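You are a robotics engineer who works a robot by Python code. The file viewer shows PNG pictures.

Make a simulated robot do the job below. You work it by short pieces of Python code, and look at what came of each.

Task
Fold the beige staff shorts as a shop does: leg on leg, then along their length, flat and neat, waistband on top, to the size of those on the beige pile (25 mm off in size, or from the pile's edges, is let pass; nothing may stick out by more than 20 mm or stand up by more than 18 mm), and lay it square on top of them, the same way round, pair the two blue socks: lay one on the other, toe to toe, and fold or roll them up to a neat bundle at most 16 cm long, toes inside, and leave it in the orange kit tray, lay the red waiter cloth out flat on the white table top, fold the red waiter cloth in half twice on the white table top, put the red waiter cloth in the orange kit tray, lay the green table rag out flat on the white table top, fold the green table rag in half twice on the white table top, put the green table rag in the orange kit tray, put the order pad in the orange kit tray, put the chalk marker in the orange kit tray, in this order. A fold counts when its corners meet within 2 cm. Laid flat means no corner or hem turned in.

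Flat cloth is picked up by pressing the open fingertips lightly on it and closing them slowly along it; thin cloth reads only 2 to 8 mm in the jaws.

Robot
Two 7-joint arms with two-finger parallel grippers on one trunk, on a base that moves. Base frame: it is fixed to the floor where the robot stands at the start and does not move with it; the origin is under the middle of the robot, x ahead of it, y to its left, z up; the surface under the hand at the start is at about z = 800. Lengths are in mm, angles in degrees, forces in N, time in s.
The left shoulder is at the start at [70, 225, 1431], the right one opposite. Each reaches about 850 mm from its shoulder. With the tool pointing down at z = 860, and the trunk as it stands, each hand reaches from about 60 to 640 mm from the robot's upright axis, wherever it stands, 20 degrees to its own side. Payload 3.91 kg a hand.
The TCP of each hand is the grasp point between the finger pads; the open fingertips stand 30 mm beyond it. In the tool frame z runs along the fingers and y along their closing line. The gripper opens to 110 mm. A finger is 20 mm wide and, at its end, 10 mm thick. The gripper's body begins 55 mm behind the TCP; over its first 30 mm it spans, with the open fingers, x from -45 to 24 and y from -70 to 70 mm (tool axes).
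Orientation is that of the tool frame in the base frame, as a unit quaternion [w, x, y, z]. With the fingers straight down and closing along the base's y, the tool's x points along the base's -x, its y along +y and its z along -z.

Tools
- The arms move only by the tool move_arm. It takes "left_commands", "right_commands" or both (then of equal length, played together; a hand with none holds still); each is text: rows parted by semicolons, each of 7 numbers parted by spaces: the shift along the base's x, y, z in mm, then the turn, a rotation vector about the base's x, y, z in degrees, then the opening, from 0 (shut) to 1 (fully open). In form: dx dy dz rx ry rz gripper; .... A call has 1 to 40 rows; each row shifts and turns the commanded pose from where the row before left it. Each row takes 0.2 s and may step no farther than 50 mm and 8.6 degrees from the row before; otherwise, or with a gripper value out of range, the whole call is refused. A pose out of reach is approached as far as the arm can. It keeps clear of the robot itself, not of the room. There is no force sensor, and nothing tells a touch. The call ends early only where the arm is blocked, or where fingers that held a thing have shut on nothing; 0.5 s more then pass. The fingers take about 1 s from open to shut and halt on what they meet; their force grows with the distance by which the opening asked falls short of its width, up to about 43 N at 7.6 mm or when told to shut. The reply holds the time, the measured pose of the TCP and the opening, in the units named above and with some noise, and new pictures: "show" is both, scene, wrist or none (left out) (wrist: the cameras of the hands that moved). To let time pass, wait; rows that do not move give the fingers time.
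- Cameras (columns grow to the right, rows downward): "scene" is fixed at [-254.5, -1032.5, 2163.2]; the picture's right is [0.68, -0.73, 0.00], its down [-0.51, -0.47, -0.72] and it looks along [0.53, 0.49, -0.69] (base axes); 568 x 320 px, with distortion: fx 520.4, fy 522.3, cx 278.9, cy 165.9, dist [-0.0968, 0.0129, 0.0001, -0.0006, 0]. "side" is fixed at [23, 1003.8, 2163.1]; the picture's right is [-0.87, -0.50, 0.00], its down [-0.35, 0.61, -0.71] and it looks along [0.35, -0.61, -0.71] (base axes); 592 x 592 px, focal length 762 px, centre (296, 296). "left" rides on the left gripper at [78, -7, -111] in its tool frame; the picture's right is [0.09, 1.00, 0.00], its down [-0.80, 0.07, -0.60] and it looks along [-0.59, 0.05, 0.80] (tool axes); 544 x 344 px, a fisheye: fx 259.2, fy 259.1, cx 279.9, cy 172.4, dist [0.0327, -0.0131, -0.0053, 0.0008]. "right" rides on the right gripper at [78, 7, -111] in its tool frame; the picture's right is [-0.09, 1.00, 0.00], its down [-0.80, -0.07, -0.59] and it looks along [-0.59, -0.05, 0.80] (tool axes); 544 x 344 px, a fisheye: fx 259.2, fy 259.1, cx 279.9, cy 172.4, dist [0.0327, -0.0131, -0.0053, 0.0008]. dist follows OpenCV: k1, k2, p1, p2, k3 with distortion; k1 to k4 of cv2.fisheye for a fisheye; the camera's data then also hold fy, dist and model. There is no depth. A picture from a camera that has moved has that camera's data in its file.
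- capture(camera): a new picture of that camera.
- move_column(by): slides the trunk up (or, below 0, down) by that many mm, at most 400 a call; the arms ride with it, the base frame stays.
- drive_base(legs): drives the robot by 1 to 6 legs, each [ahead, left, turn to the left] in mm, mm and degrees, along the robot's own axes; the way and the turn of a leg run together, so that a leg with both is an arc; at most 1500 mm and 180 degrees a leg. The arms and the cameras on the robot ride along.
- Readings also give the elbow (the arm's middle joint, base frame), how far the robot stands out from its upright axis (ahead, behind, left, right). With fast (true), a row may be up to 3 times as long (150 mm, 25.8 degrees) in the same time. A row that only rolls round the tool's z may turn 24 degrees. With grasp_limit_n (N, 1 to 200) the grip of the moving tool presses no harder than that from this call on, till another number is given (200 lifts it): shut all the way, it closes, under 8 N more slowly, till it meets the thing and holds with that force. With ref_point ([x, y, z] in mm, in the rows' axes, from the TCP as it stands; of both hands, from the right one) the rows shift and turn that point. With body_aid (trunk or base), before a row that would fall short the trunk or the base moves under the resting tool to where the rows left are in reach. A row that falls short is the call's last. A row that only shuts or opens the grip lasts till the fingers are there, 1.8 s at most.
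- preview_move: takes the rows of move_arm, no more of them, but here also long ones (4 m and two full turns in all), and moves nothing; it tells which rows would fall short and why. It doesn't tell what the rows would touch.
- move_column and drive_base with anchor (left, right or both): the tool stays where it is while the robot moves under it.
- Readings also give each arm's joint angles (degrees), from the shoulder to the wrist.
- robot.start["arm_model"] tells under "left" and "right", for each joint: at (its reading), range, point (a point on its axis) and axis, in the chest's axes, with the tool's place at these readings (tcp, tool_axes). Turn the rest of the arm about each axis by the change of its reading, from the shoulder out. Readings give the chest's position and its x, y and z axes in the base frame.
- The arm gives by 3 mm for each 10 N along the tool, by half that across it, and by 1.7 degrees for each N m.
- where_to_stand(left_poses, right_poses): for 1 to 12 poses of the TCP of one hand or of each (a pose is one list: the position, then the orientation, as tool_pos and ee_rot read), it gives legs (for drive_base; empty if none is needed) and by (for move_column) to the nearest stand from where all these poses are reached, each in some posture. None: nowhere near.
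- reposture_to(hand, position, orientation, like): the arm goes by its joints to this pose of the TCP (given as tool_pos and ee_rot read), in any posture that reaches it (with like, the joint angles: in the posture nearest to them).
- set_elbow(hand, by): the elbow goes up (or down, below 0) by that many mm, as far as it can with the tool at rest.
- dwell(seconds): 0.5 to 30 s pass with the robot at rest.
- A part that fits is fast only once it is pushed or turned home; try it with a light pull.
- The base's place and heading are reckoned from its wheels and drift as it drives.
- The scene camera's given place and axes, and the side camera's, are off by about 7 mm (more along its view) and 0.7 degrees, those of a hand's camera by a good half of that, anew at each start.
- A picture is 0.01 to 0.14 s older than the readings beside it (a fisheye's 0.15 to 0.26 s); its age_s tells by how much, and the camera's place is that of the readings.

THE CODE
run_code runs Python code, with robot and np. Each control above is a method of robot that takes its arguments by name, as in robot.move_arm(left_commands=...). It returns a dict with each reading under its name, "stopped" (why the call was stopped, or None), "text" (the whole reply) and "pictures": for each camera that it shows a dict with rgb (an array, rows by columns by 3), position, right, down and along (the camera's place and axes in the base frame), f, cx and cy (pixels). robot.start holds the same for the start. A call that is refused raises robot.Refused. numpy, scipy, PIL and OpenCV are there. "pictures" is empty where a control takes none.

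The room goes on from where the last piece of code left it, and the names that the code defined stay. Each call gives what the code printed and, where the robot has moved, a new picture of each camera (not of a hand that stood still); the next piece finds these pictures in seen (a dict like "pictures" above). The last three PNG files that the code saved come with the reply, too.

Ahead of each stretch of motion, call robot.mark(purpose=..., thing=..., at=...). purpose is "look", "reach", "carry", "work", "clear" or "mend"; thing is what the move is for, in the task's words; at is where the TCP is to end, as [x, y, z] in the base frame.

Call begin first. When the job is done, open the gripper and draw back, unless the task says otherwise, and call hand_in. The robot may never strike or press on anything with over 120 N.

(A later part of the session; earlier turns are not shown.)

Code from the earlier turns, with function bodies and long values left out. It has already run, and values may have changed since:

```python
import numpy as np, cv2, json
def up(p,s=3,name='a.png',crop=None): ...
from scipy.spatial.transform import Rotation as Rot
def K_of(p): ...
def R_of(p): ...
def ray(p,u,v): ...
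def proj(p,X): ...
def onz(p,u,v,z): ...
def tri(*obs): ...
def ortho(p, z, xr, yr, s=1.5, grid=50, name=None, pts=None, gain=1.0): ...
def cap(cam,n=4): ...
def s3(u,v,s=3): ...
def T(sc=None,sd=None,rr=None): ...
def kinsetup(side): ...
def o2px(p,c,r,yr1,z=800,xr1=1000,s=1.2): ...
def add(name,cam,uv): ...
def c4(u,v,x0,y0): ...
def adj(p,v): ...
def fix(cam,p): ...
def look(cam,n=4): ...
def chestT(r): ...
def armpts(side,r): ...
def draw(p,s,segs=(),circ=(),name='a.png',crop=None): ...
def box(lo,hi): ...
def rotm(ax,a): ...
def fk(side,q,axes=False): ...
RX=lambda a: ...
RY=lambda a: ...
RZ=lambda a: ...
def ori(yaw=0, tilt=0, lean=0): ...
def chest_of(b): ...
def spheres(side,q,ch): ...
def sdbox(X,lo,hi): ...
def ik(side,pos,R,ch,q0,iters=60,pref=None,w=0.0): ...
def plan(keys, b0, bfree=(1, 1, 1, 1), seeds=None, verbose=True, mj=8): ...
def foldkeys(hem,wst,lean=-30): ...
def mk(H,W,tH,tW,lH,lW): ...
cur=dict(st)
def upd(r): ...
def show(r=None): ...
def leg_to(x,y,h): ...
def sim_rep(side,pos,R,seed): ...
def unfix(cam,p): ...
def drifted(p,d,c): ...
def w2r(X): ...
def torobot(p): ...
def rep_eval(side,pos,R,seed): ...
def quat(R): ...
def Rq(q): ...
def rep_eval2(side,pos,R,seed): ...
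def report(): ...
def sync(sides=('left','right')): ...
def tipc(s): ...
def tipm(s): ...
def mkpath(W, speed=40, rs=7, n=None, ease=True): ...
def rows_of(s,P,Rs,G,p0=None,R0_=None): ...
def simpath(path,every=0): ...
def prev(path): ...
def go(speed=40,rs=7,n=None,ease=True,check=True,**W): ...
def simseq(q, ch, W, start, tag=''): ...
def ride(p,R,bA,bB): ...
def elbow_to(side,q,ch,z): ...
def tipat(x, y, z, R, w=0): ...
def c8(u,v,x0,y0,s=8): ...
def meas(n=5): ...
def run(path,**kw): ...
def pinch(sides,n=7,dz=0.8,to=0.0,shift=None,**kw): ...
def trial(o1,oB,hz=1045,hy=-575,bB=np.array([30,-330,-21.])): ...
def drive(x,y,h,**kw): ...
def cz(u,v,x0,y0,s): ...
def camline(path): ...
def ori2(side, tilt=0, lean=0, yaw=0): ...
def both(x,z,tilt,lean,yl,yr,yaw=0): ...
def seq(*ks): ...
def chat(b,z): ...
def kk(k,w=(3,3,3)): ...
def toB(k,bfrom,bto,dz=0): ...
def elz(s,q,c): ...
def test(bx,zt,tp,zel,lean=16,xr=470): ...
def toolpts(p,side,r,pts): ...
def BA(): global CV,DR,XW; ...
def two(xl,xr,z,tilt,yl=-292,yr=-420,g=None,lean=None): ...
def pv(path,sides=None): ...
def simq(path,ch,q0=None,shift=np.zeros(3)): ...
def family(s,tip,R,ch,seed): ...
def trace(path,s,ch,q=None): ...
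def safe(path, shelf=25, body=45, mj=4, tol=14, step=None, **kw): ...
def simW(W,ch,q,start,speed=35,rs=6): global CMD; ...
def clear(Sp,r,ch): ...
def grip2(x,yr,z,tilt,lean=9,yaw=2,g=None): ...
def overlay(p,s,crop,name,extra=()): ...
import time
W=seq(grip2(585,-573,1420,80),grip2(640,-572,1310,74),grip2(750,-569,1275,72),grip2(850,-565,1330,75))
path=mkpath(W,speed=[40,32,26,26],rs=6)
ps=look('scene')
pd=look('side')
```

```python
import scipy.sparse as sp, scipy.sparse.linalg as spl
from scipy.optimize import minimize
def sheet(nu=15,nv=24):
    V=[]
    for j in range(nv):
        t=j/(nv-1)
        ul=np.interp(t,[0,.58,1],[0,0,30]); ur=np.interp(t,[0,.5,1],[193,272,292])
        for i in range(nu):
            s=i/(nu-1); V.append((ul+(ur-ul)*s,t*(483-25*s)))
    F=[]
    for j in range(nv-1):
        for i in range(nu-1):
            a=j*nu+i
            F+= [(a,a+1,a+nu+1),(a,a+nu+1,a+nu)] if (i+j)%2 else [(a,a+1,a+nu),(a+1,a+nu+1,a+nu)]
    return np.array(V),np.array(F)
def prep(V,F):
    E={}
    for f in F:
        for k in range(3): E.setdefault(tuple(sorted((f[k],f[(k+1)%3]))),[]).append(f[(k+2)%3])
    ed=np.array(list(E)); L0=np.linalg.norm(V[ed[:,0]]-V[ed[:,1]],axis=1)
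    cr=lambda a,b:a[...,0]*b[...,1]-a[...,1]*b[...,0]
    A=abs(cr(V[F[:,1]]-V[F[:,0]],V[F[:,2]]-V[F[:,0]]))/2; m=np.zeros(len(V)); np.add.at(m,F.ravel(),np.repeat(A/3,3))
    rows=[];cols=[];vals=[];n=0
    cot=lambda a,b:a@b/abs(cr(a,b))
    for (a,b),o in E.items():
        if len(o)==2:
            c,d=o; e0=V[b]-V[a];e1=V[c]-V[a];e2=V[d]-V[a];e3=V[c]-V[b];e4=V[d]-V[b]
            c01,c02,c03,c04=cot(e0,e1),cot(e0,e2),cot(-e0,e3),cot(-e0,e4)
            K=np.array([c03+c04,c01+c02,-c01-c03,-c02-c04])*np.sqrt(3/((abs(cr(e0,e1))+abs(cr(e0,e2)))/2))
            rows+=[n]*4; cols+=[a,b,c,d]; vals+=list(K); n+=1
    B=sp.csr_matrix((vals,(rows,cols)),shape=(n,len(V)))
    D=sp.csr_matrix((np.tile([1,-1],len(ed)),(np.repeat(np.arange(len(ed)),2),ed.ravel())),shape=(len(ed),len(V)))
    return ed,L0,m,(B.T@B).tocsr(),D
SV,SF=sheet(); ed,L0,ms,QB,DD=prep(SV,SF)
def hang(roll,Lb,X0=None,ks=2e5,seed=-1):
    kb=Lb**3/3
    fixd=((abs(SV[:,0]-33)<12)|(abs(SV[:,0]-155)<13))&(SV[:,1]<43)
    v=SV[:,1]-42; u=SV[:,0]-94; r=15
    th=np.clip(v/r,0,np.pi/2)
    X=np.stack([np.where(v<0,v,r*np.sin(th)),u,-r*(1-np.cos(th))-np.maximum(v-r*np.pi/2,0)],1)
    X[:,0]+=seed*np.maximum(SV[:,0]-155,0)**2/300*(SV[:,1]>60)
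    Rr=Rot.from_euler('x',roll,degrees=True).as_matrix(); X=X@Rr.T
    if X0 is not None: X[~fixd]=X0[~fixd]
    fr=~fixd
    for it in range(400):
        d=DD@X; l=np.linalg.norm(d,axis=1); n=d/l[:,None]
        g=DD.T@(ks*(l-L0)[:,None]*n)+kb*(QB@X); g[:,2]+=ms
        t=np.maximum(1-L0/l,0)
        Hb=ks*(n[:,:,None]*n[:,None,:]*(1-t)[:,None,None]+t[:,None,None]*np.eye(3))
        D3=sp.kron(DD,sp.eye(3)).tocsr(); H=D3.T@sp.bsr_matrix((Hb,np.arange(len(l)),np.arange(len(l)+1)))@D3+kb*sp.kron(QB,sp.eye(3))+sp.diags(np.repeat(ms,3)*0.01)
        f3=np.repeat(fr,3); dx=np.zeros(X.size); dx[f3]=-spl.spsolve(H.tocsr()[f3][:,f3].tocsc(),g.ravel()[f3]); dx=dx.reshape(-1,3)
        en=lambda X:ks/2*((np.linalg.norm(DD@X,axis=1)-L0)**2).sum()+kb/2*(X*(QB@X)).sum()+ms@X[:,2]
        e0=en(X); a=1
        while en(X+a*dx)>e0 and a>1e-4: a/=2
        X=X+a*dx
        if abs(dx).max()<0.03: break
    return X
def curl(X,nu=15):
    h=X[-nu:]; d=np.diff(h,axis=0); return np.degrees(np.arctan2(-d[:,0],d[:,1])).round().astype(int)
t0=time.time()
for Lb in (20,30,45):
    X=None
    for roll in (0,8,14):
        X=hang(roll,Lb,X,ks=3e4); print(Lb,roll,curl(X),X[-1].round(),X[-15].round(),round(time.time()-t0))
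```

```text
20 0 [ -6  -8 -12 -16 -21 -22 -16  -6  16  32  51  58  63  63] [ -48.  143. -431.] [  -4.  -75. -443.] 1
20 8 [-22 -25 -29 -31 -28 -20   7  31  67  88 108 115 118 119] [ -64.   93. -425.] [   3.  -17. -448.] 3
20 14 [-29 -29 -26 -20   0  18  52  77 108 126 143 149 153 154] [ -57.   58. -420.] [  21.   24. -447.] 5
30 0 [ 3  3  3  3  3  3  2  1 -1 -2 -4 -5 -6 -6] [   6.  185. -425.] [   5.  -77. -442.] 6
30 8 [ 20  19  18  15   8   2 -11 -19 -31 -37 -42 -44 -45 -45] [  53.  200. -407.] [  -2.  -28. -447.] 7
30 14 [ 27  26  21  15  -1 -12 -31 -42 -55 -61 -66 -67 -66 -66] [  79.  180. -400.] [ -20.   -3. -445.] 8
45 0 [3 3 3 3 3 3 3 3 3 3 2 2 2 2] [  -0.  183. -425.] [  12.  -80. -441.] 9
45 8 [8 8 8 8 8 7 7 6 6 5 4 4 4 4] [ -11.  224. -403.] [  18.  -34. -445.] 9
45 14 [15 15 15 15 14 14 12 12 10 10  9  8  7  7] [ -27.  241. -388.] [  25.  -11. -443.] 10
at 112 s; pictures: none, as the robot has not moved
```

```python
for Lb in (14,17,20):
    X=None
    for roll in (0,-5,-9,-13,-17):
        X=hang(roll,Lb,X,ks=2e4); print(Lb,roll,curl(X),X[-1].round(),X[-15].round())
```

```text
14 0 [  7   6   2  -4 -17 -28 -38 -37 -15  17  64  94 118 124] [ -35.   87. -441.] [  -1.  -76. -444.]
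14 -5 [ 18  16  12   7  -6 -17 -33 -39 -31 -12  26  54  77  83] [ -27.  103. -446.] [   7. -106. -437.]
14 -9 [ 39  37  29  18  -2 -17 -32 -35 -29 -16  10  28  45  50] [ -16.  106. -450.] [  21. -121. -431.]
14 -13 [ 66  64  54  39   6 -20 -39 -38 -27 -14   4  13  21  24] [  -6.   94. -455.] [  34. -119. -426.]
14 -17 [ 85  84  77  62  25 -13 -47 -51 -40 -23  -1   7  12  12] [   2.   70. -460.] [  41. -110. -422.]
17 0 [  1   0  -6 -13 -25 -31 -33 -26   1  28  61  78  90  92] [ -44.  111. -438.] [  -4.  -77. -444.]
17 -5 [  7   6   3  -1 -11 -17 -23 -22 -10   5  27  39  49  51] [ -28.  128. -443.] [   1. -110. -437.]
17 -9 [17 16 12  8  0 -5 -9 -9 -6 -2  5  8 12 13] [  -8.  125. -448.] [  11. -134. -430.]
17 -13 [ 46  45  39  30  10  -3 -18 -20 -15  -9  -2   1   3   4] [  -0.  100. -455.] [  32. -140. -423.]
17 -17 [ 74  74  68  58  32   9 -22 -31 -32 -25 -13  -6   2   4] [   4.   73. -460.] [  48. -127. -419.]
20 0 [ -5  -7 -11 -15 -20 -21 -16  -7  14  30  48  55  60  61] [ -47.  144. -433.] [  -4.  -78. -444.]
20 -5 [  1   1   2   3   6   7   8   7   2  -3 -11 -15 -19 -21] [  13.  147. -440.] [   2. -112. -437.]
20 -9 [ 2  2  1  1  1  1  2  2  1  0 -2 -4 -6 -7] [   4.  126. -448.] [   2. -137. -429.]
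20 -13 [21 20 17 14  7  2 -3 -5 -5 -4 -3 -2 -1  0] [   0.  101. -455.] [  19. -156. -421.]
20 -17 [ 56  56  52  46  30  16  -5 -13 -19 -18 -13 -10  -6  -4] [   3.   74. -460.] [  48. -150. -416.]
at 112 s; pictures: none, as the robot has not moved
```

```python
def pair(x,y,z,tilt,yaw=2,roll=0,lean=9,g=None,sep=122.3):
    Q=RZ(yaw)@RX(roll); c=np.array([x,y,z],float); d=Q@np.array([-1,sep/2,0])
    return {'left':(c+d,Q@ori2('left',tilt,lean,0),g),'right':(c-d,Q@ori2('right',tilt,lean,0),g)}
W=seq(pair(810,-492,1440,80,0,-4),pair(735,-462,1555,87,-4,-8),pair(664,-432,1662,92,-8,-10))
path=mkpath(W,speed=[32,32,26],rs=6)
print(len(path['left'][0]),simq(path,chestT(cur))); print(pv(path))
print([j['range'] for j in robot.start['arm_model']['left']['joints']] if 'joints' in robot.start['arm_model']['left'] else robot.start['arm_model']['left'].keys())
```

```text
16 {'left': ([133, 99, 92, 99], 30, 0, [76, 37, -26, 106, -54, -43, 9]), 'right': ([135, 99, 86, 99], 27, 0, [86, 6, -40, 95, -33, -88, -27])}
every row is in reach
dict_keys(['at', 'range', 'point', 'axis', 'slides', 'tcp', 'tool_axes'])
at 112 s; pictures: scene, side
```

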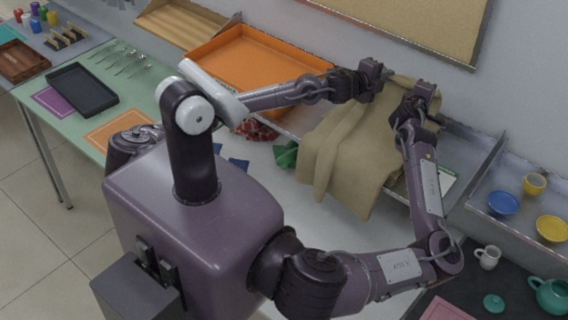

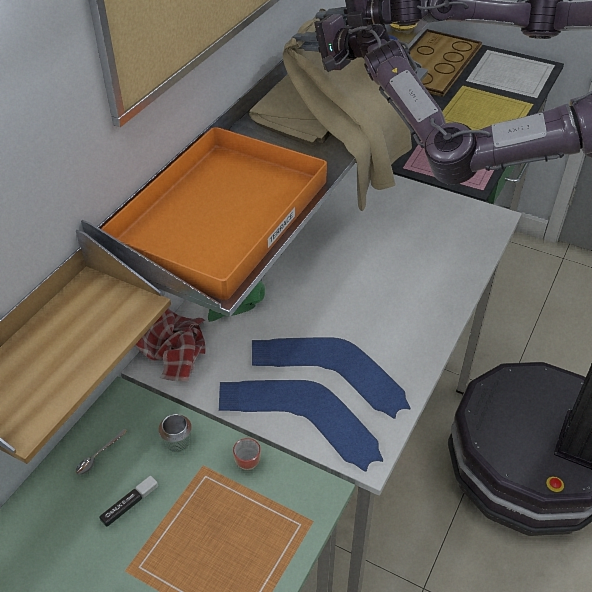

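```python
W=seq(pair(810,-492,1440,79,0,-4),pair(735,-462,1555,84,-4,-8),pair(664,-432,1662,88,-8,-10))
path=mkpath(W,speed=[32,32,24],rs=6)
robot.mark(purpose='mend',thing='beige staff shorts',at=[634,-370,1655])
r=safe(path)
ps=look('scene',1); pd=look('side',1)
overlay(ps,3,(200,0,568,320),'a.png')
overlay(pd,4,(220,0,480,200),'b.png')
```

```text
left tip [ 669.9 -370.5 1650.9] err [-1.5  1.7 -0.5] w 6.9 q [80, 34, -24, 104, -64, -43, 15]
right tip [ 654.8 -489.9 1673.1] err [-1.8  1.9  0.4] w 6.7 q [85, 0, -35, 93, -36, -92, -28]
at 118 s; pictures: scene, right, left, side, a.png, b.png
```

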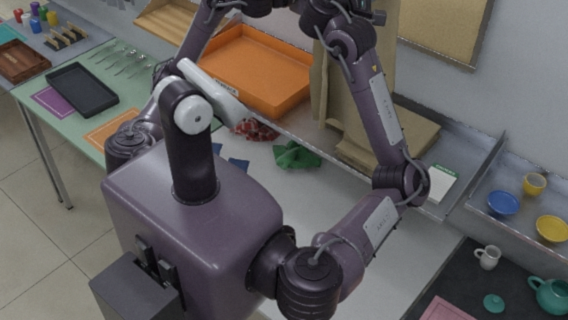

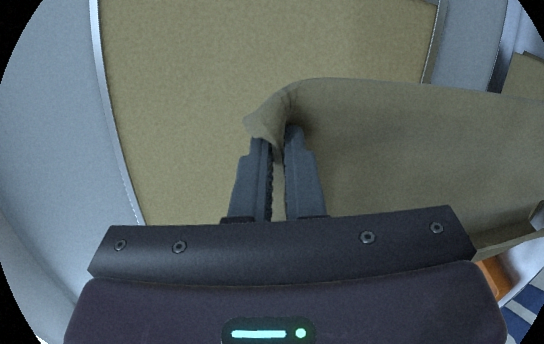

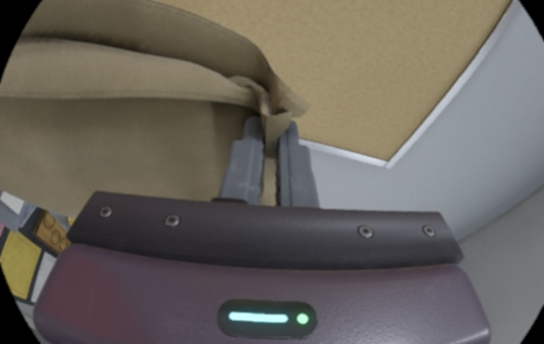

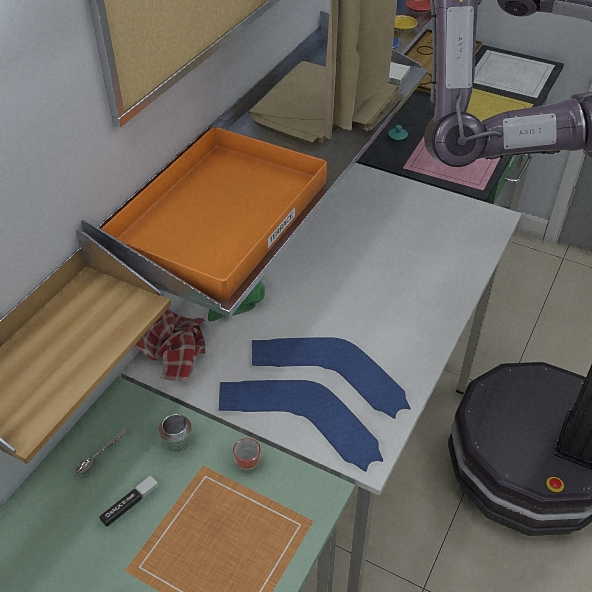

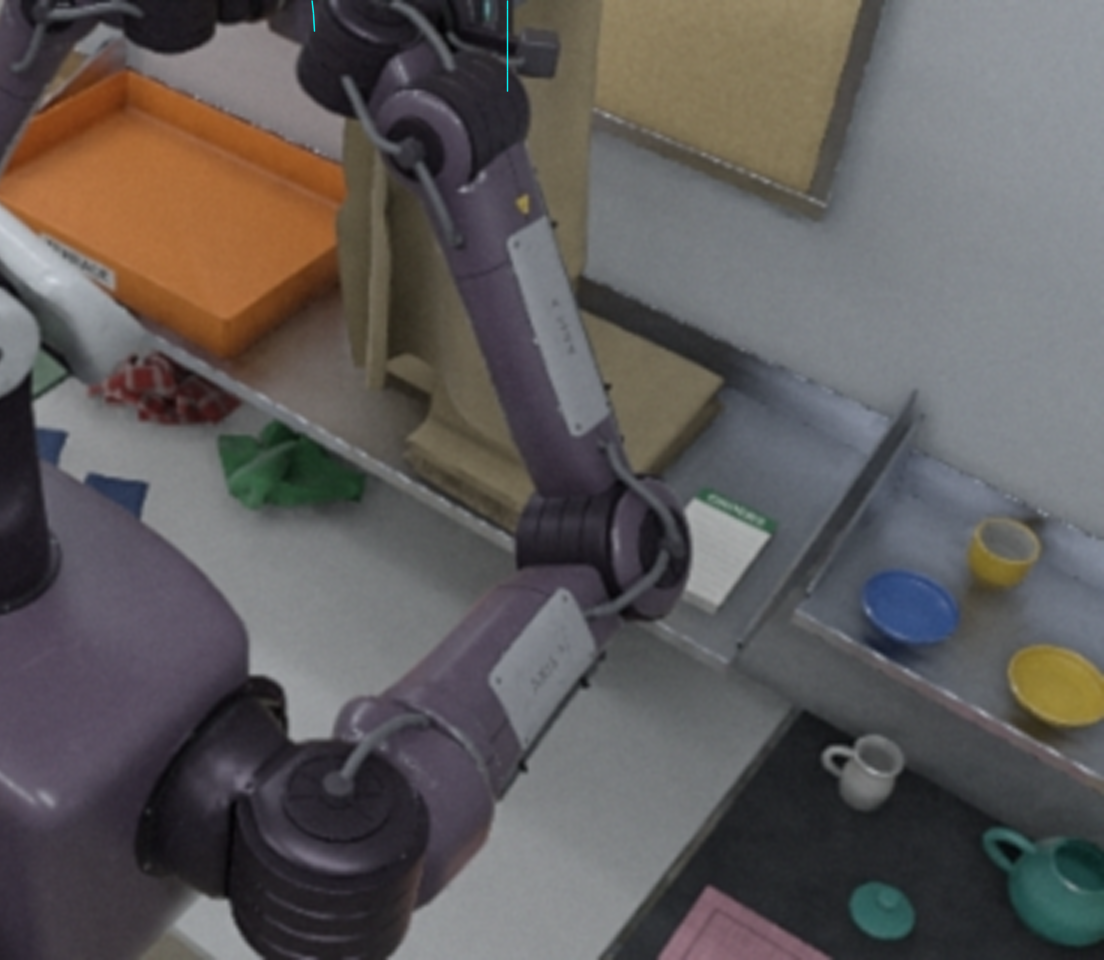

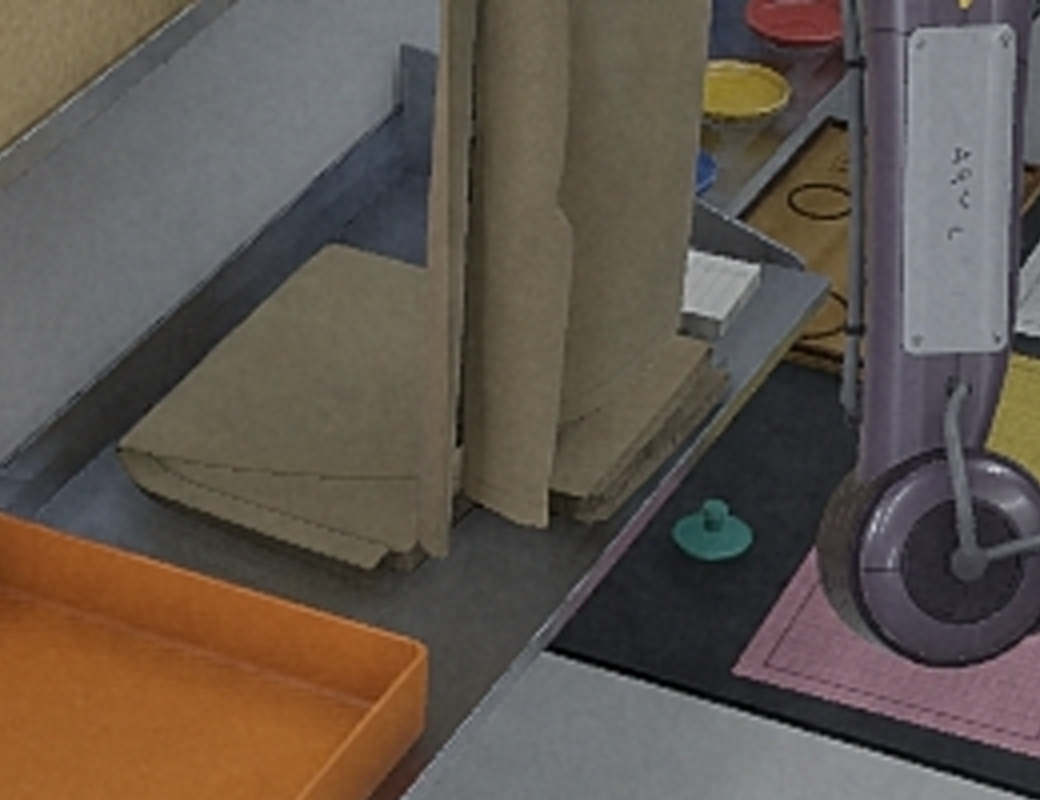

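```python
pl=look('left',4); ps=look('scene',3); pd=look('side',3)
up(pl,3,'a.png',(0,0,400,260))
up(ps,7,'b.png',(295,30,420,175))
up(pd,6,'c.png',(290,0,420,160))
```

```text
at 121 s; pictures: a.png, b.png, c.png
```

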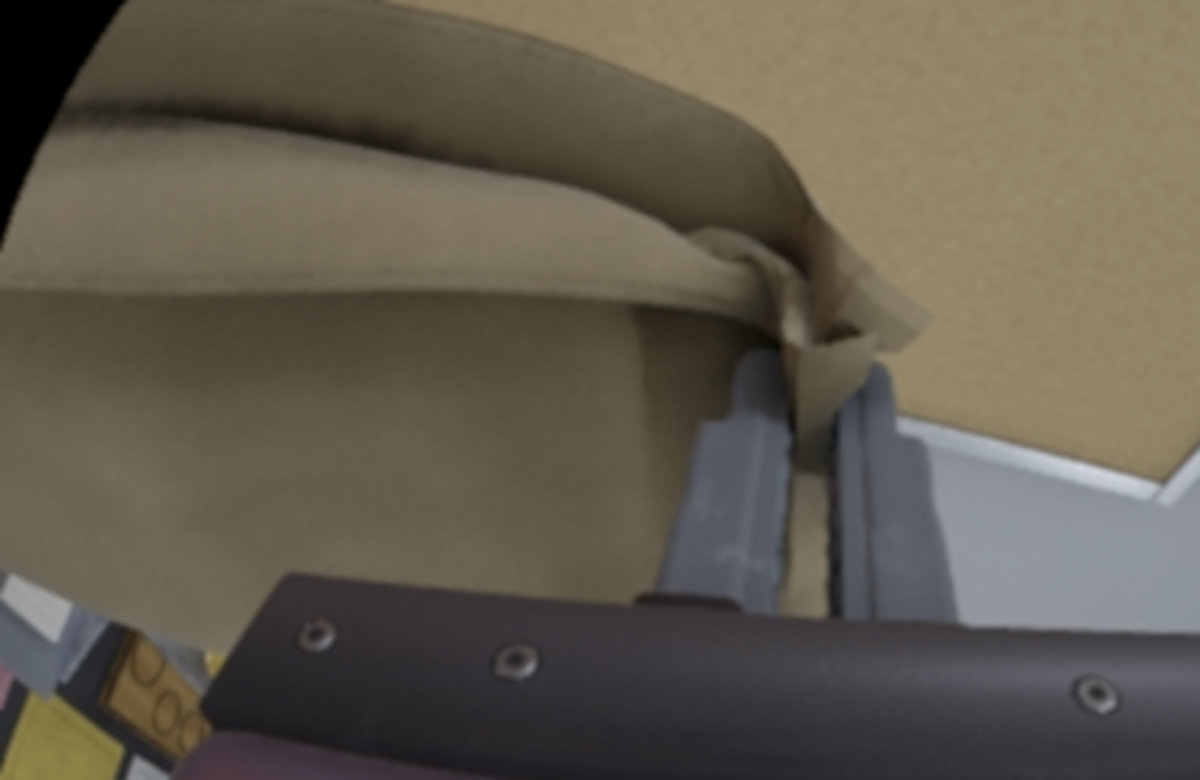

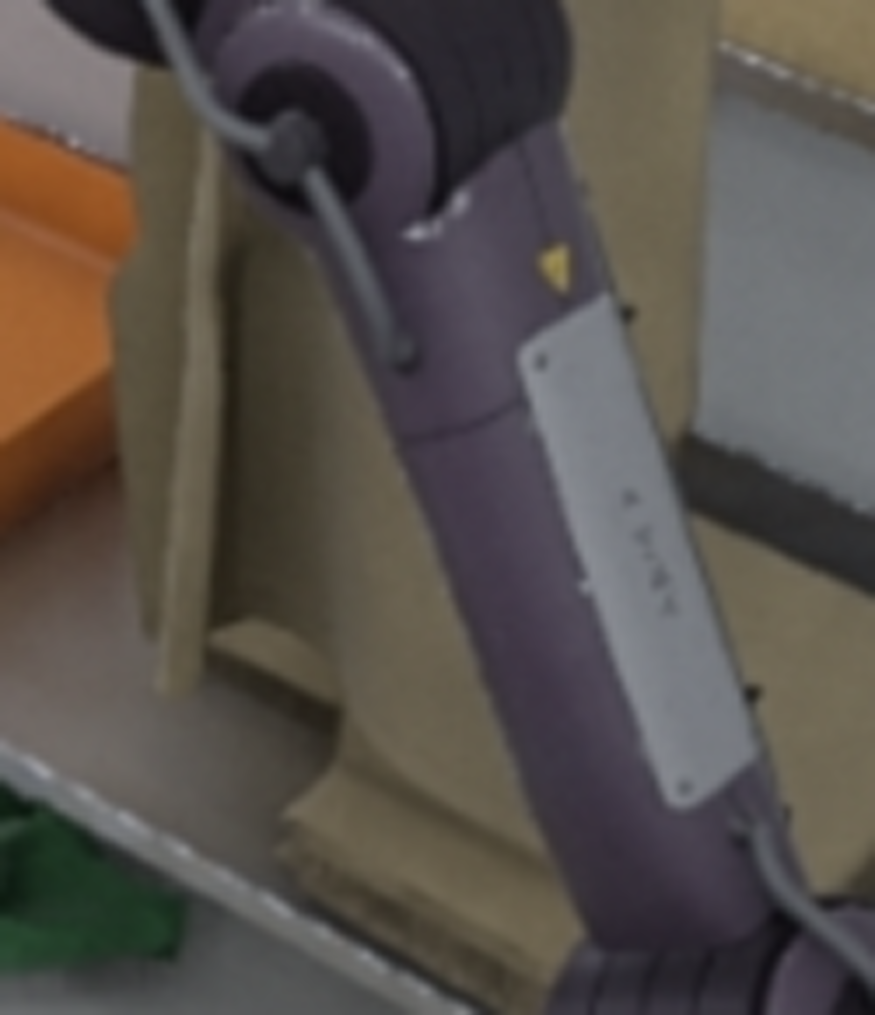

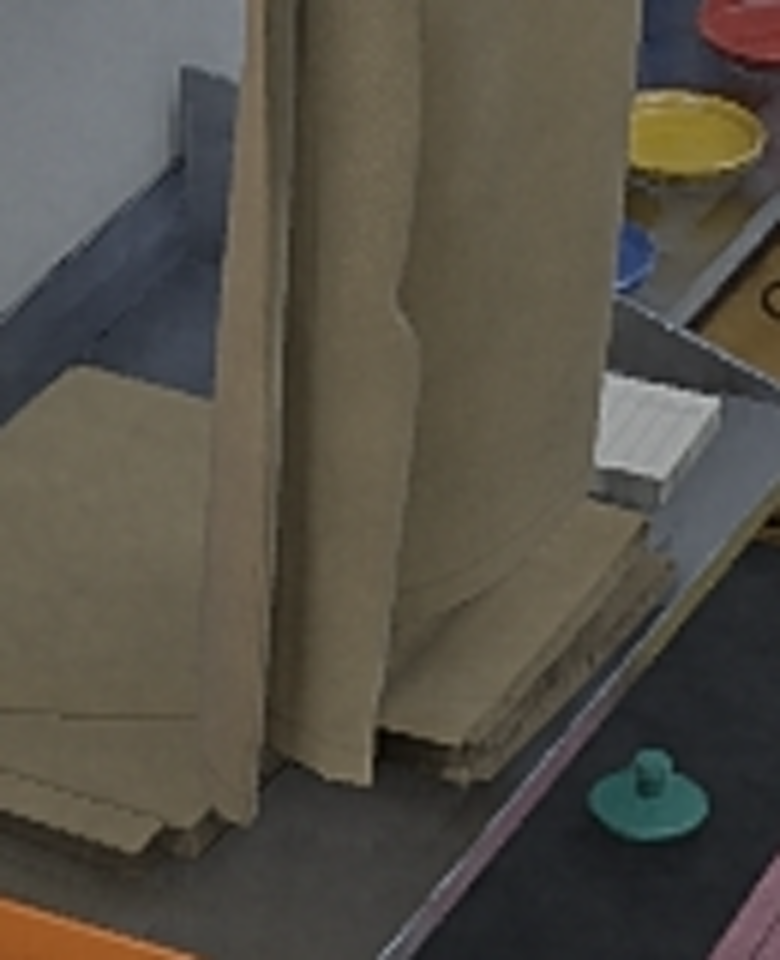

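```python
print('upper corner',tri((ps,320,129.3),(pd,351.7,130.8)))
print('lower corner',tri((ps,316.4,121.4),(pd,331.7,137.5)))
print('upper hip',tri((ps,295+215/7,30+300/7),(pd,290+415/6,330/6)))
pr=look('right',4)
up(pr,3,'a.png',(200,0,544,300))
def hang2(roll,Lb,tilt=90,lyaw=0,lroll=0,ul=155,X0=None,ks=2e4,seed=-1):
    kb=Lb**3/3
    fl=(abs(SV[:,0]-ul)<13)&(SV[:,1]<43); fixd=((abs(SV[:,0]-33)<12)&(SV[:,1]<43))|fl
    v=SV[:,1]-42; u=SV[:,0]-94; r=15; T=np.radians(tilt)
    th=np.clip(T-np.maximum(v,0)/r,0,T); rest=np.maximum(v-r*T,0); vn=np.minimum(v,0)
    X=np.stack([vn*np.sin(T)+r*(np.cos(th)-np.cos(T)),u,-vn*np.cos(T)-r*(np.sin(T)-np.sin(th))-rest],1)
    X[:,0]+=seed*np.maximum(SV[:,0]-155,0)**2/300*(SV[:,1]>60)
    c=np.array([0,ul-94,0]); X[fl]=(X[fl]-c)@(RZ(lyaw)@RX(lroll)).T+c
    X=X@RX(roll).T
    if X0 is not None: X[~fixd]=X0[~fixd]
    fr=~fixd; f3=np.repeat(fr,3); D3=sp.kron(DD,sp.eye(3)).tocsr(); H0=kb*sp.kron(QB,sp.eye(3))+sp.diags(np.repeat(ms,3)*0.01)
    en=lambda X:ks/2*((np.linalg.norm(DD@X,axis=1)-L0)**2).sum()+kb/2*(X*(QB@X)).sum()+ms@X[:,2]
    for it in range(400):
        d=DD@X; l=np.linalg.norm(d,axis=1); n=d/l[:,None]
        g=DD.T@(ks*(l-L0)[:,None]*n)+kb*(QB@X); g[:,2]+=ms
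        t=np.maximum(1-L0/l,0)
        Hb=ks*(n[:,:,None]*n[:,None,:]*(1-t)[:,None,None]+t[:,None,None]*np.eye(3))
        H=D3.T@sp.bsr_matrix((Hb,np.arange(len(l)),np.arange(len(l)+1)))@D3+H0
        dx=np.zeros(X.size); dx[f3]=-spl.spsolve(H.tocsr()[f3][:,f3].tocsc(),g.ravel()[f3]); dx=dx.reshape(-1,3)
        e0=en(X); a=1
        while en(X+a*dx)>e0 and a>1e-4: a/=2
        X=X+a*dx
        if abs(dx).max()<0.03: break
    return X
X0=hang2(-10,13); print('base',curl(X0))
for kw in (dict(tilt=60),dict(tilt=30),dict(lyaw=20),dict(lyaw=-20),dict(lroll=20),dict(lroll=-20)):
    print(kw,curl(hang2(-10,13,X0=X0,**kw)))
print(-15,curl(hang2(-15,13,X0=X0)))
```

```text
upper corner (array([ 648. , -356.7, 1196.9]), [2.7, 2.7])
lower corner (array([ 678.5, -320.3, 1188.3]), [0.9, 0.9])
upper hip (array([ 646.6, -361.7, 1384.6]), [7.1, 7.1])
base [ 45  45  40  30   6 -14 -34 -39 -35 -24   2  23  43  49]
{'tilt': 60} [ 40  40  36  28   6 -13 -33 -38 -36 -25   1  24  45  52]
{'tilt': 30} [ 24  26  28  26  13  -4 -28 -38 -40 -31  -4  21  45  52]
{'lyaw': 20} [ 47  46  39  27   1 -19 -36 -39 -33 -20   7  28  49  55]
{'lyaw': -20} [ 50  50  42  30   5 -16 -34 -38 -34 -25  -2  18  38  45]
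{'lroll': 20} [ 41  41  35  25   4 -12 -29 -34 -33 -24   0  23  46  52]
{'lroll': -20} [ 47  48  44  36  13  -9 -36 -45 -46 -36  -7  19  44  50]
-15 [ 79  79  70  52  12 -25 -49 -48 -33 -16   4  12  19  22]
at 121 s; pictures: a.png
```

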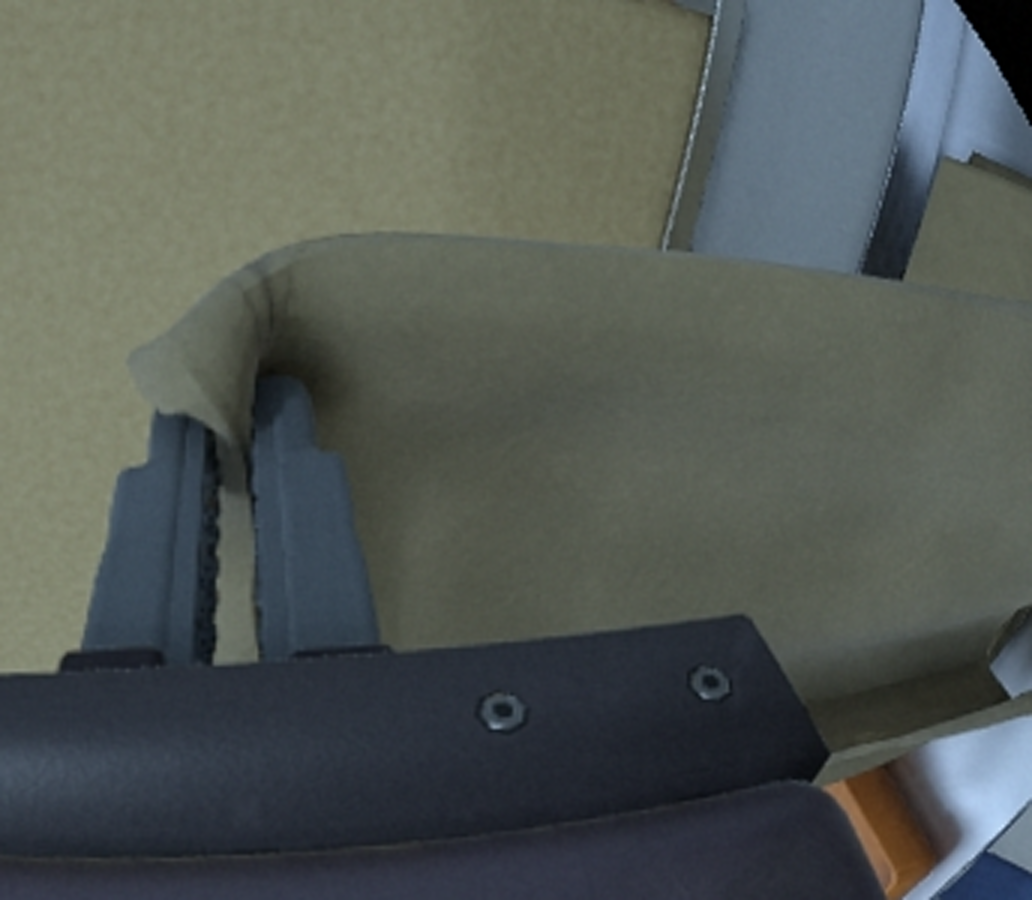

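```python
W=seq(pair(655,-385,1680,86,-15,-18))
path=mkpath(W,speed=14,rs=2.5)
print(len(path['left'][0]),simq(path,chestT(cur)))
robot.mark(purpose='mend',thing='beige staff shorts',at=[640,-320,1662])
r=safe(path)
ps=look('scene',2); pd=look('side',2)
up(ps,6,'b.png',(285,10,440,175))
up(pd,6,'c.png',(270,0,420,160))
```

```text
6 {'left': ([274, 99, 260, 99], 17, 0, [77, 37, -16, 98, -66, -28, 15]), 'right': ([274, 99, 280, 99], 13, 0, [97, -10, -39, 75, -35, -100, -31])}
left tip [ 667.9 -326.9 1660.4] err [-1.3  1.6 -0.8] w 6.9 q [77, 38, -15, 99, -67, -28, 16]
right tip [ 639.9 -439.6 1699.7] err [-1.1  1.8  0.7] w 6.9 q [97, -10, -39, 76, -35, -101, -31]
at 125 s; pictures: scene, right, left, side, b.png, c.png
```

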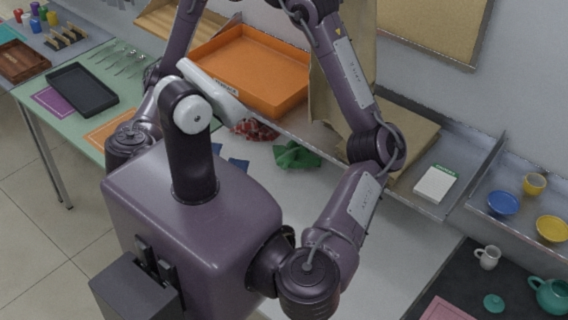

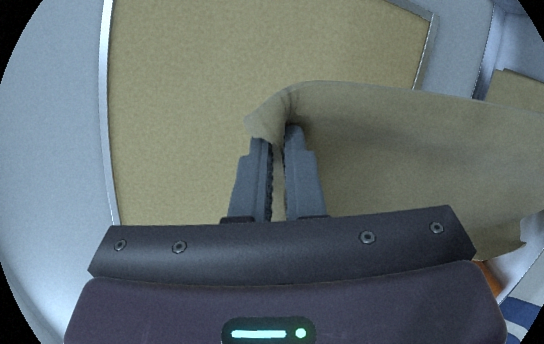

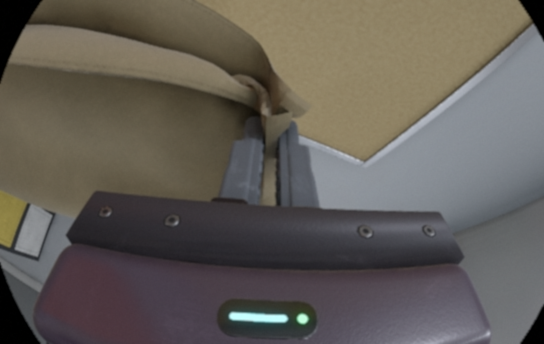

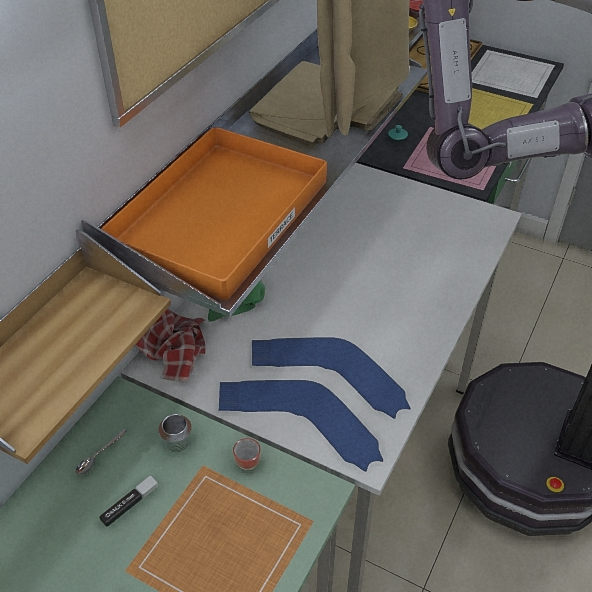

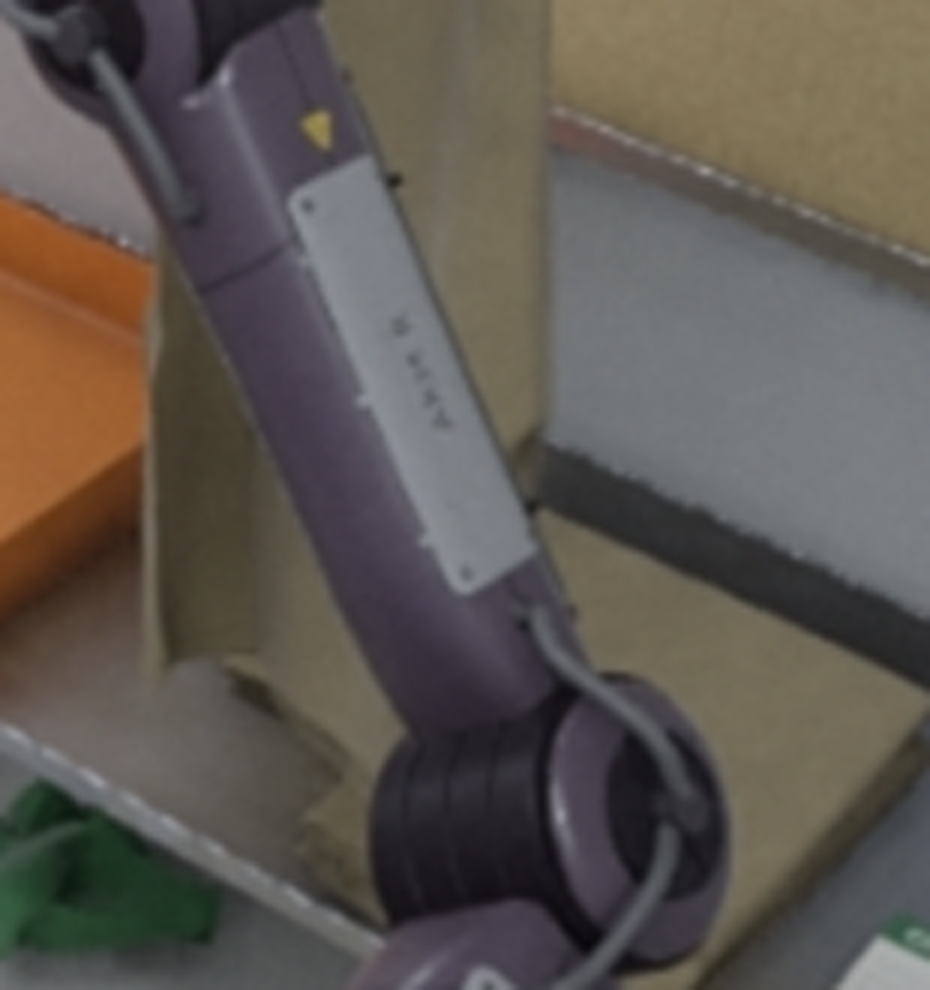

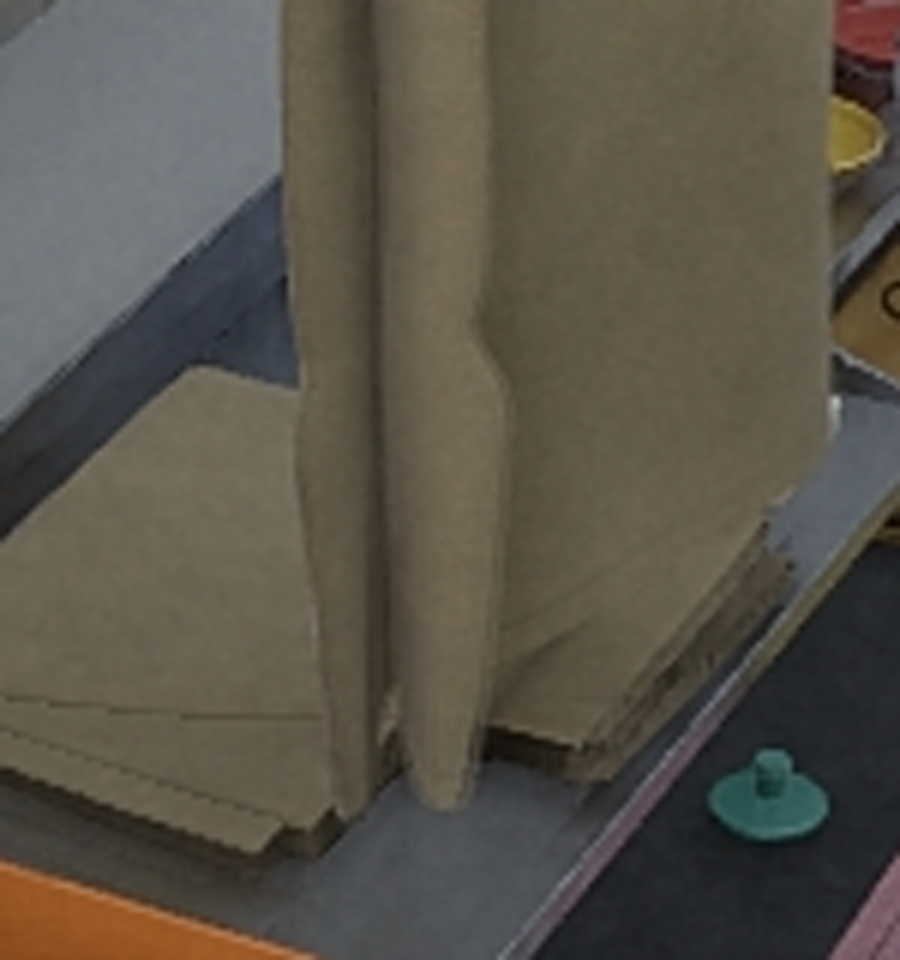

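```python
ps=look('scene',2); pd=look('side',2); pr=look('right',2); pl=look('left',2)
print('upper corner',tri((ps,310.8,123.3),(pd,347.5,134.2)))
for z in (1190,1200,1215,1230,1260):
    print(z,'lower corner',onz(pd,327.5,136.7,z).round(),'mid hem',onz(pd,270+570/6,620/6,z).round(),'right corner',onz(pd,270+780/6,500/6,z).round())
X=hang2(-18,15); Xw=X@RZ(-15).T+np.array([655,-391,1680])
print(Xw[-15:].round()); print(curl(X))
segs=[(Xw[-15+i],Xw[-14+i]) for i in range(14)]+[(Xw[j*15],Xw[j*15+15]) for j in range(23)]+[(Xw[j*15+14],Xw[j*15+29]) for j in range(23)]
draw(pd,6,segs,(),'a.png',(270,0,430,160)); draw(ps,6,segs,(),'b.png',(285,10,440,175))
up(pr,4,'c.png',(350,50,544,300))
```

```text
upper corner (array([ 643.5, -327. , 1205.6]), [1.9, 1.9])
1190 lower corner [ 686. -315. 1190.] mid hem [ 674. -485. 1190.] right corner [ 640. -612. 1190.]
1200 lower corner [ 679. -302. 1200.] mid hem [ 668. -470. 1200.] right corner [ 633. -595. 1200.]
1215 lower corner [ 669. -281. 1215.] mid hem [ 658. -447. 1215.] right corner [ 624. -570. 1215.]
1230 lower corner [ 659. -261. 1230.] mid hem [ 648. -424. 1230.] right corner [ 614. -545. 1230.]
1260 lower corner [ 638. -220. 1260.] mid hem [ 628. -378. 1260.] right corner [ 595. -496. 1260.]
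[[ 669. -511. 1260.]
 [ 652. -505. 1259.]
 [ 634. -499. 1258.]
 [ 617. -490. 1256.]
 [ 602. -479. 1255.]
 [ 596. -461. 1253.]
 [ 600. -443. 1250.]
 [ 615. -432. 1246.]
 [ 631. -424. 1242.]
 [ 647. -414. 1238.]
 [ 660. -401. 1234.]
 [ 668. -384. 1230.]
 [ 673. -367. 1227.]
 [ 675. -348. 1223.]
 [ 676. -330. 1219.]]
[ 86  86  79  67  35   1 -38 -47 -43 -31 -11   0   9  10]
at 125 s; pictures: a.png, b.png, c.png
```

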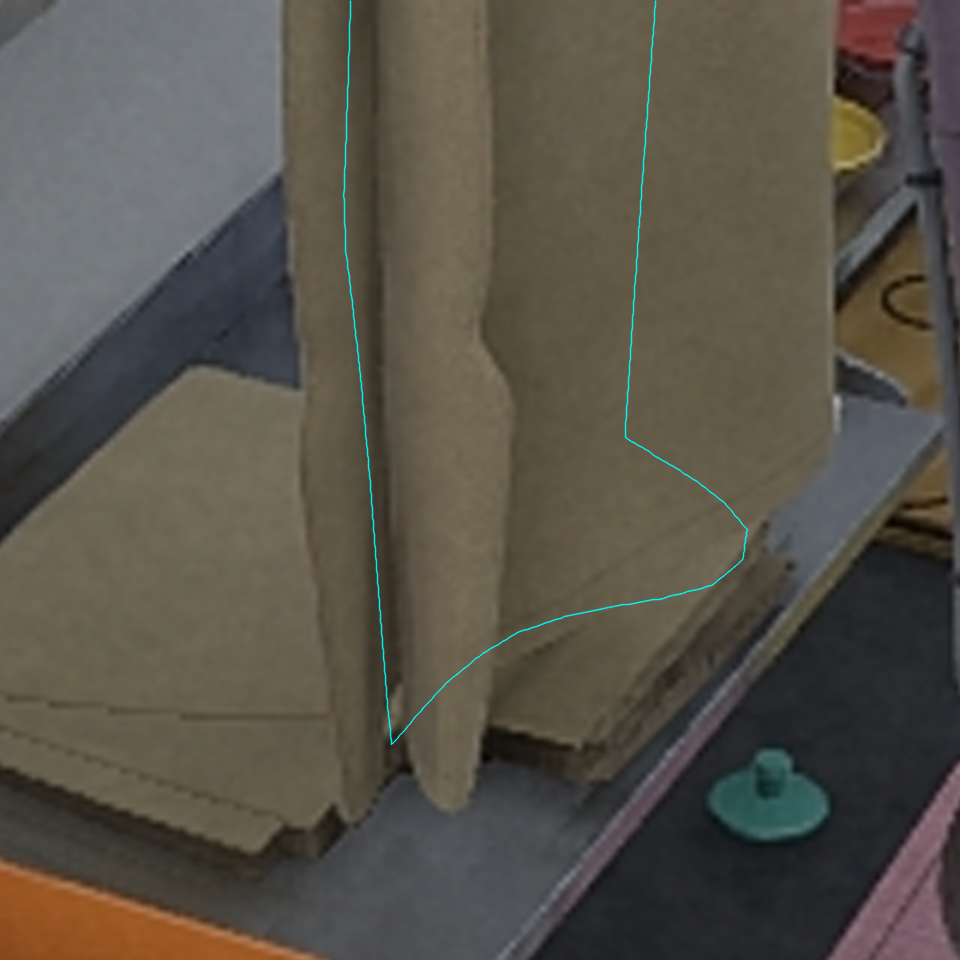

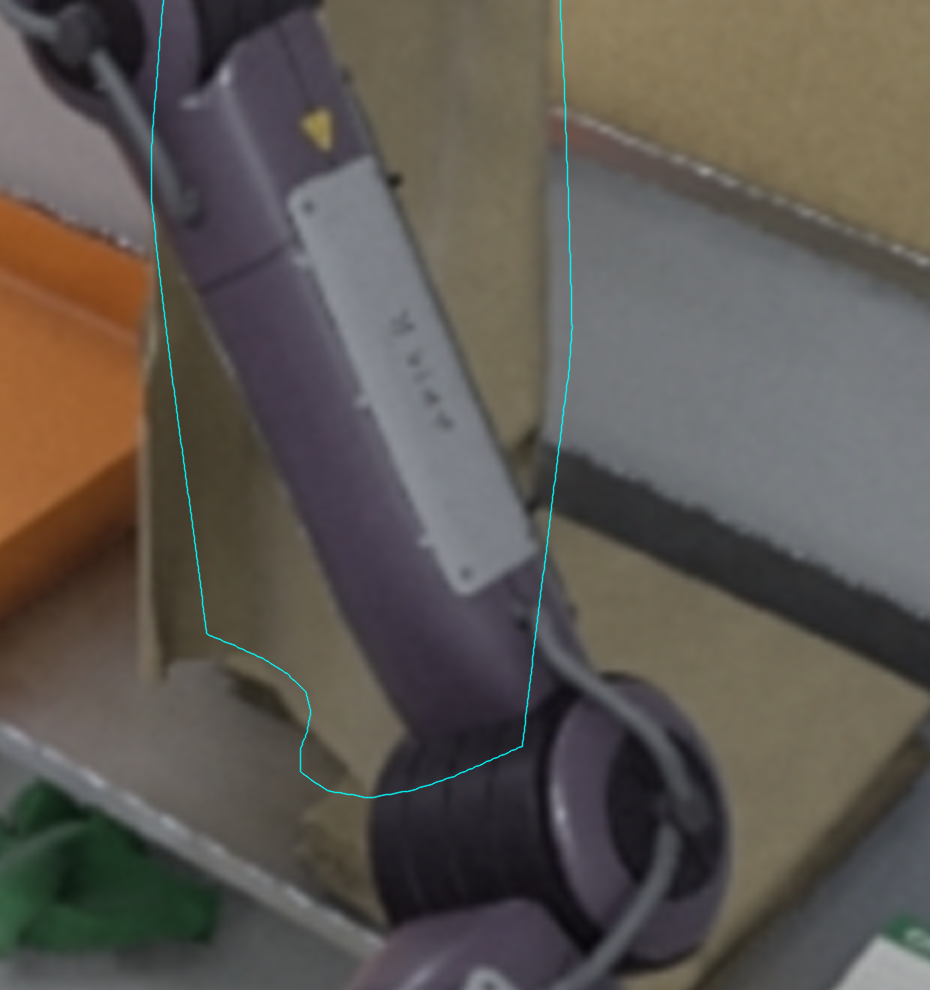

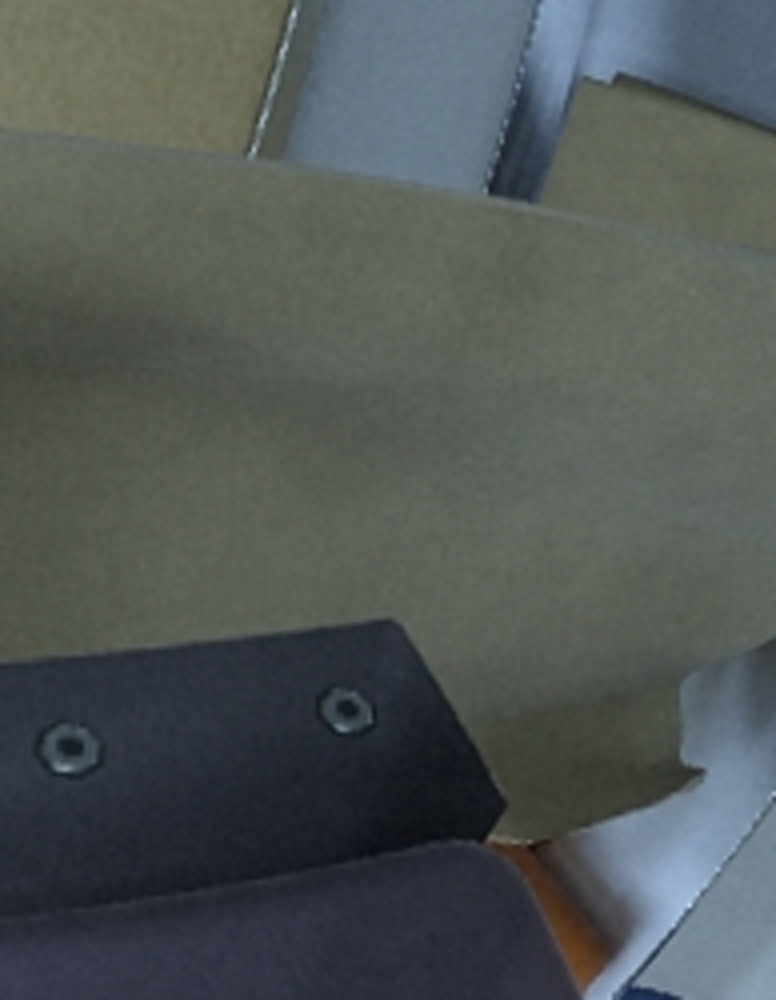

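```python
def lay(dz,ex=20,dy=8):
    d=dz+ex; return (655+d*np.cos(np.radians(15)),-385-d*np.sin(np.radians(15))+dy,1680-dz)
W=seq(pair(*lay(25,15),85,-15,-18),pair(*lay(125,22),81,-15,-18))
path=mkpath(W,speed=18,rs=4)
print(len(path['left'][0]),simq(path,chestT(cur)))
robot.mark(purpose='carry',thing='beige staff shorts',at=[782,-358,1540])
r=safe(path)
ps=look('scene',2); pd=look('side',2)
up(ps,6,'b.png',(285,10,460,185))
up(pd,6,'c.png',(240,0,420,160))
```

```text
13 {'left': ([245, 99, 118, 99], 18, 0, [71, 28, -27, 75, -44, -22, -9]), 'right': ([299, 99, 150, 99], 13, 0, [93, -1, -55, 62, -28, -78, -24])}
left tip [ 809.6 -357.  1536. ] err [-1.4  1.6 -0.2] w 6.9 q [70, 30, -27, 77, -45, -22, -8]
right tip [ 781.9 -469.8 1574.4] err [-1.1  1.7  0.4] w 6.9 q [93, -1, -55, 64, -28, -80, -24]
at 129 s; pictures: scene, right, left, side, b.png, c.png
```

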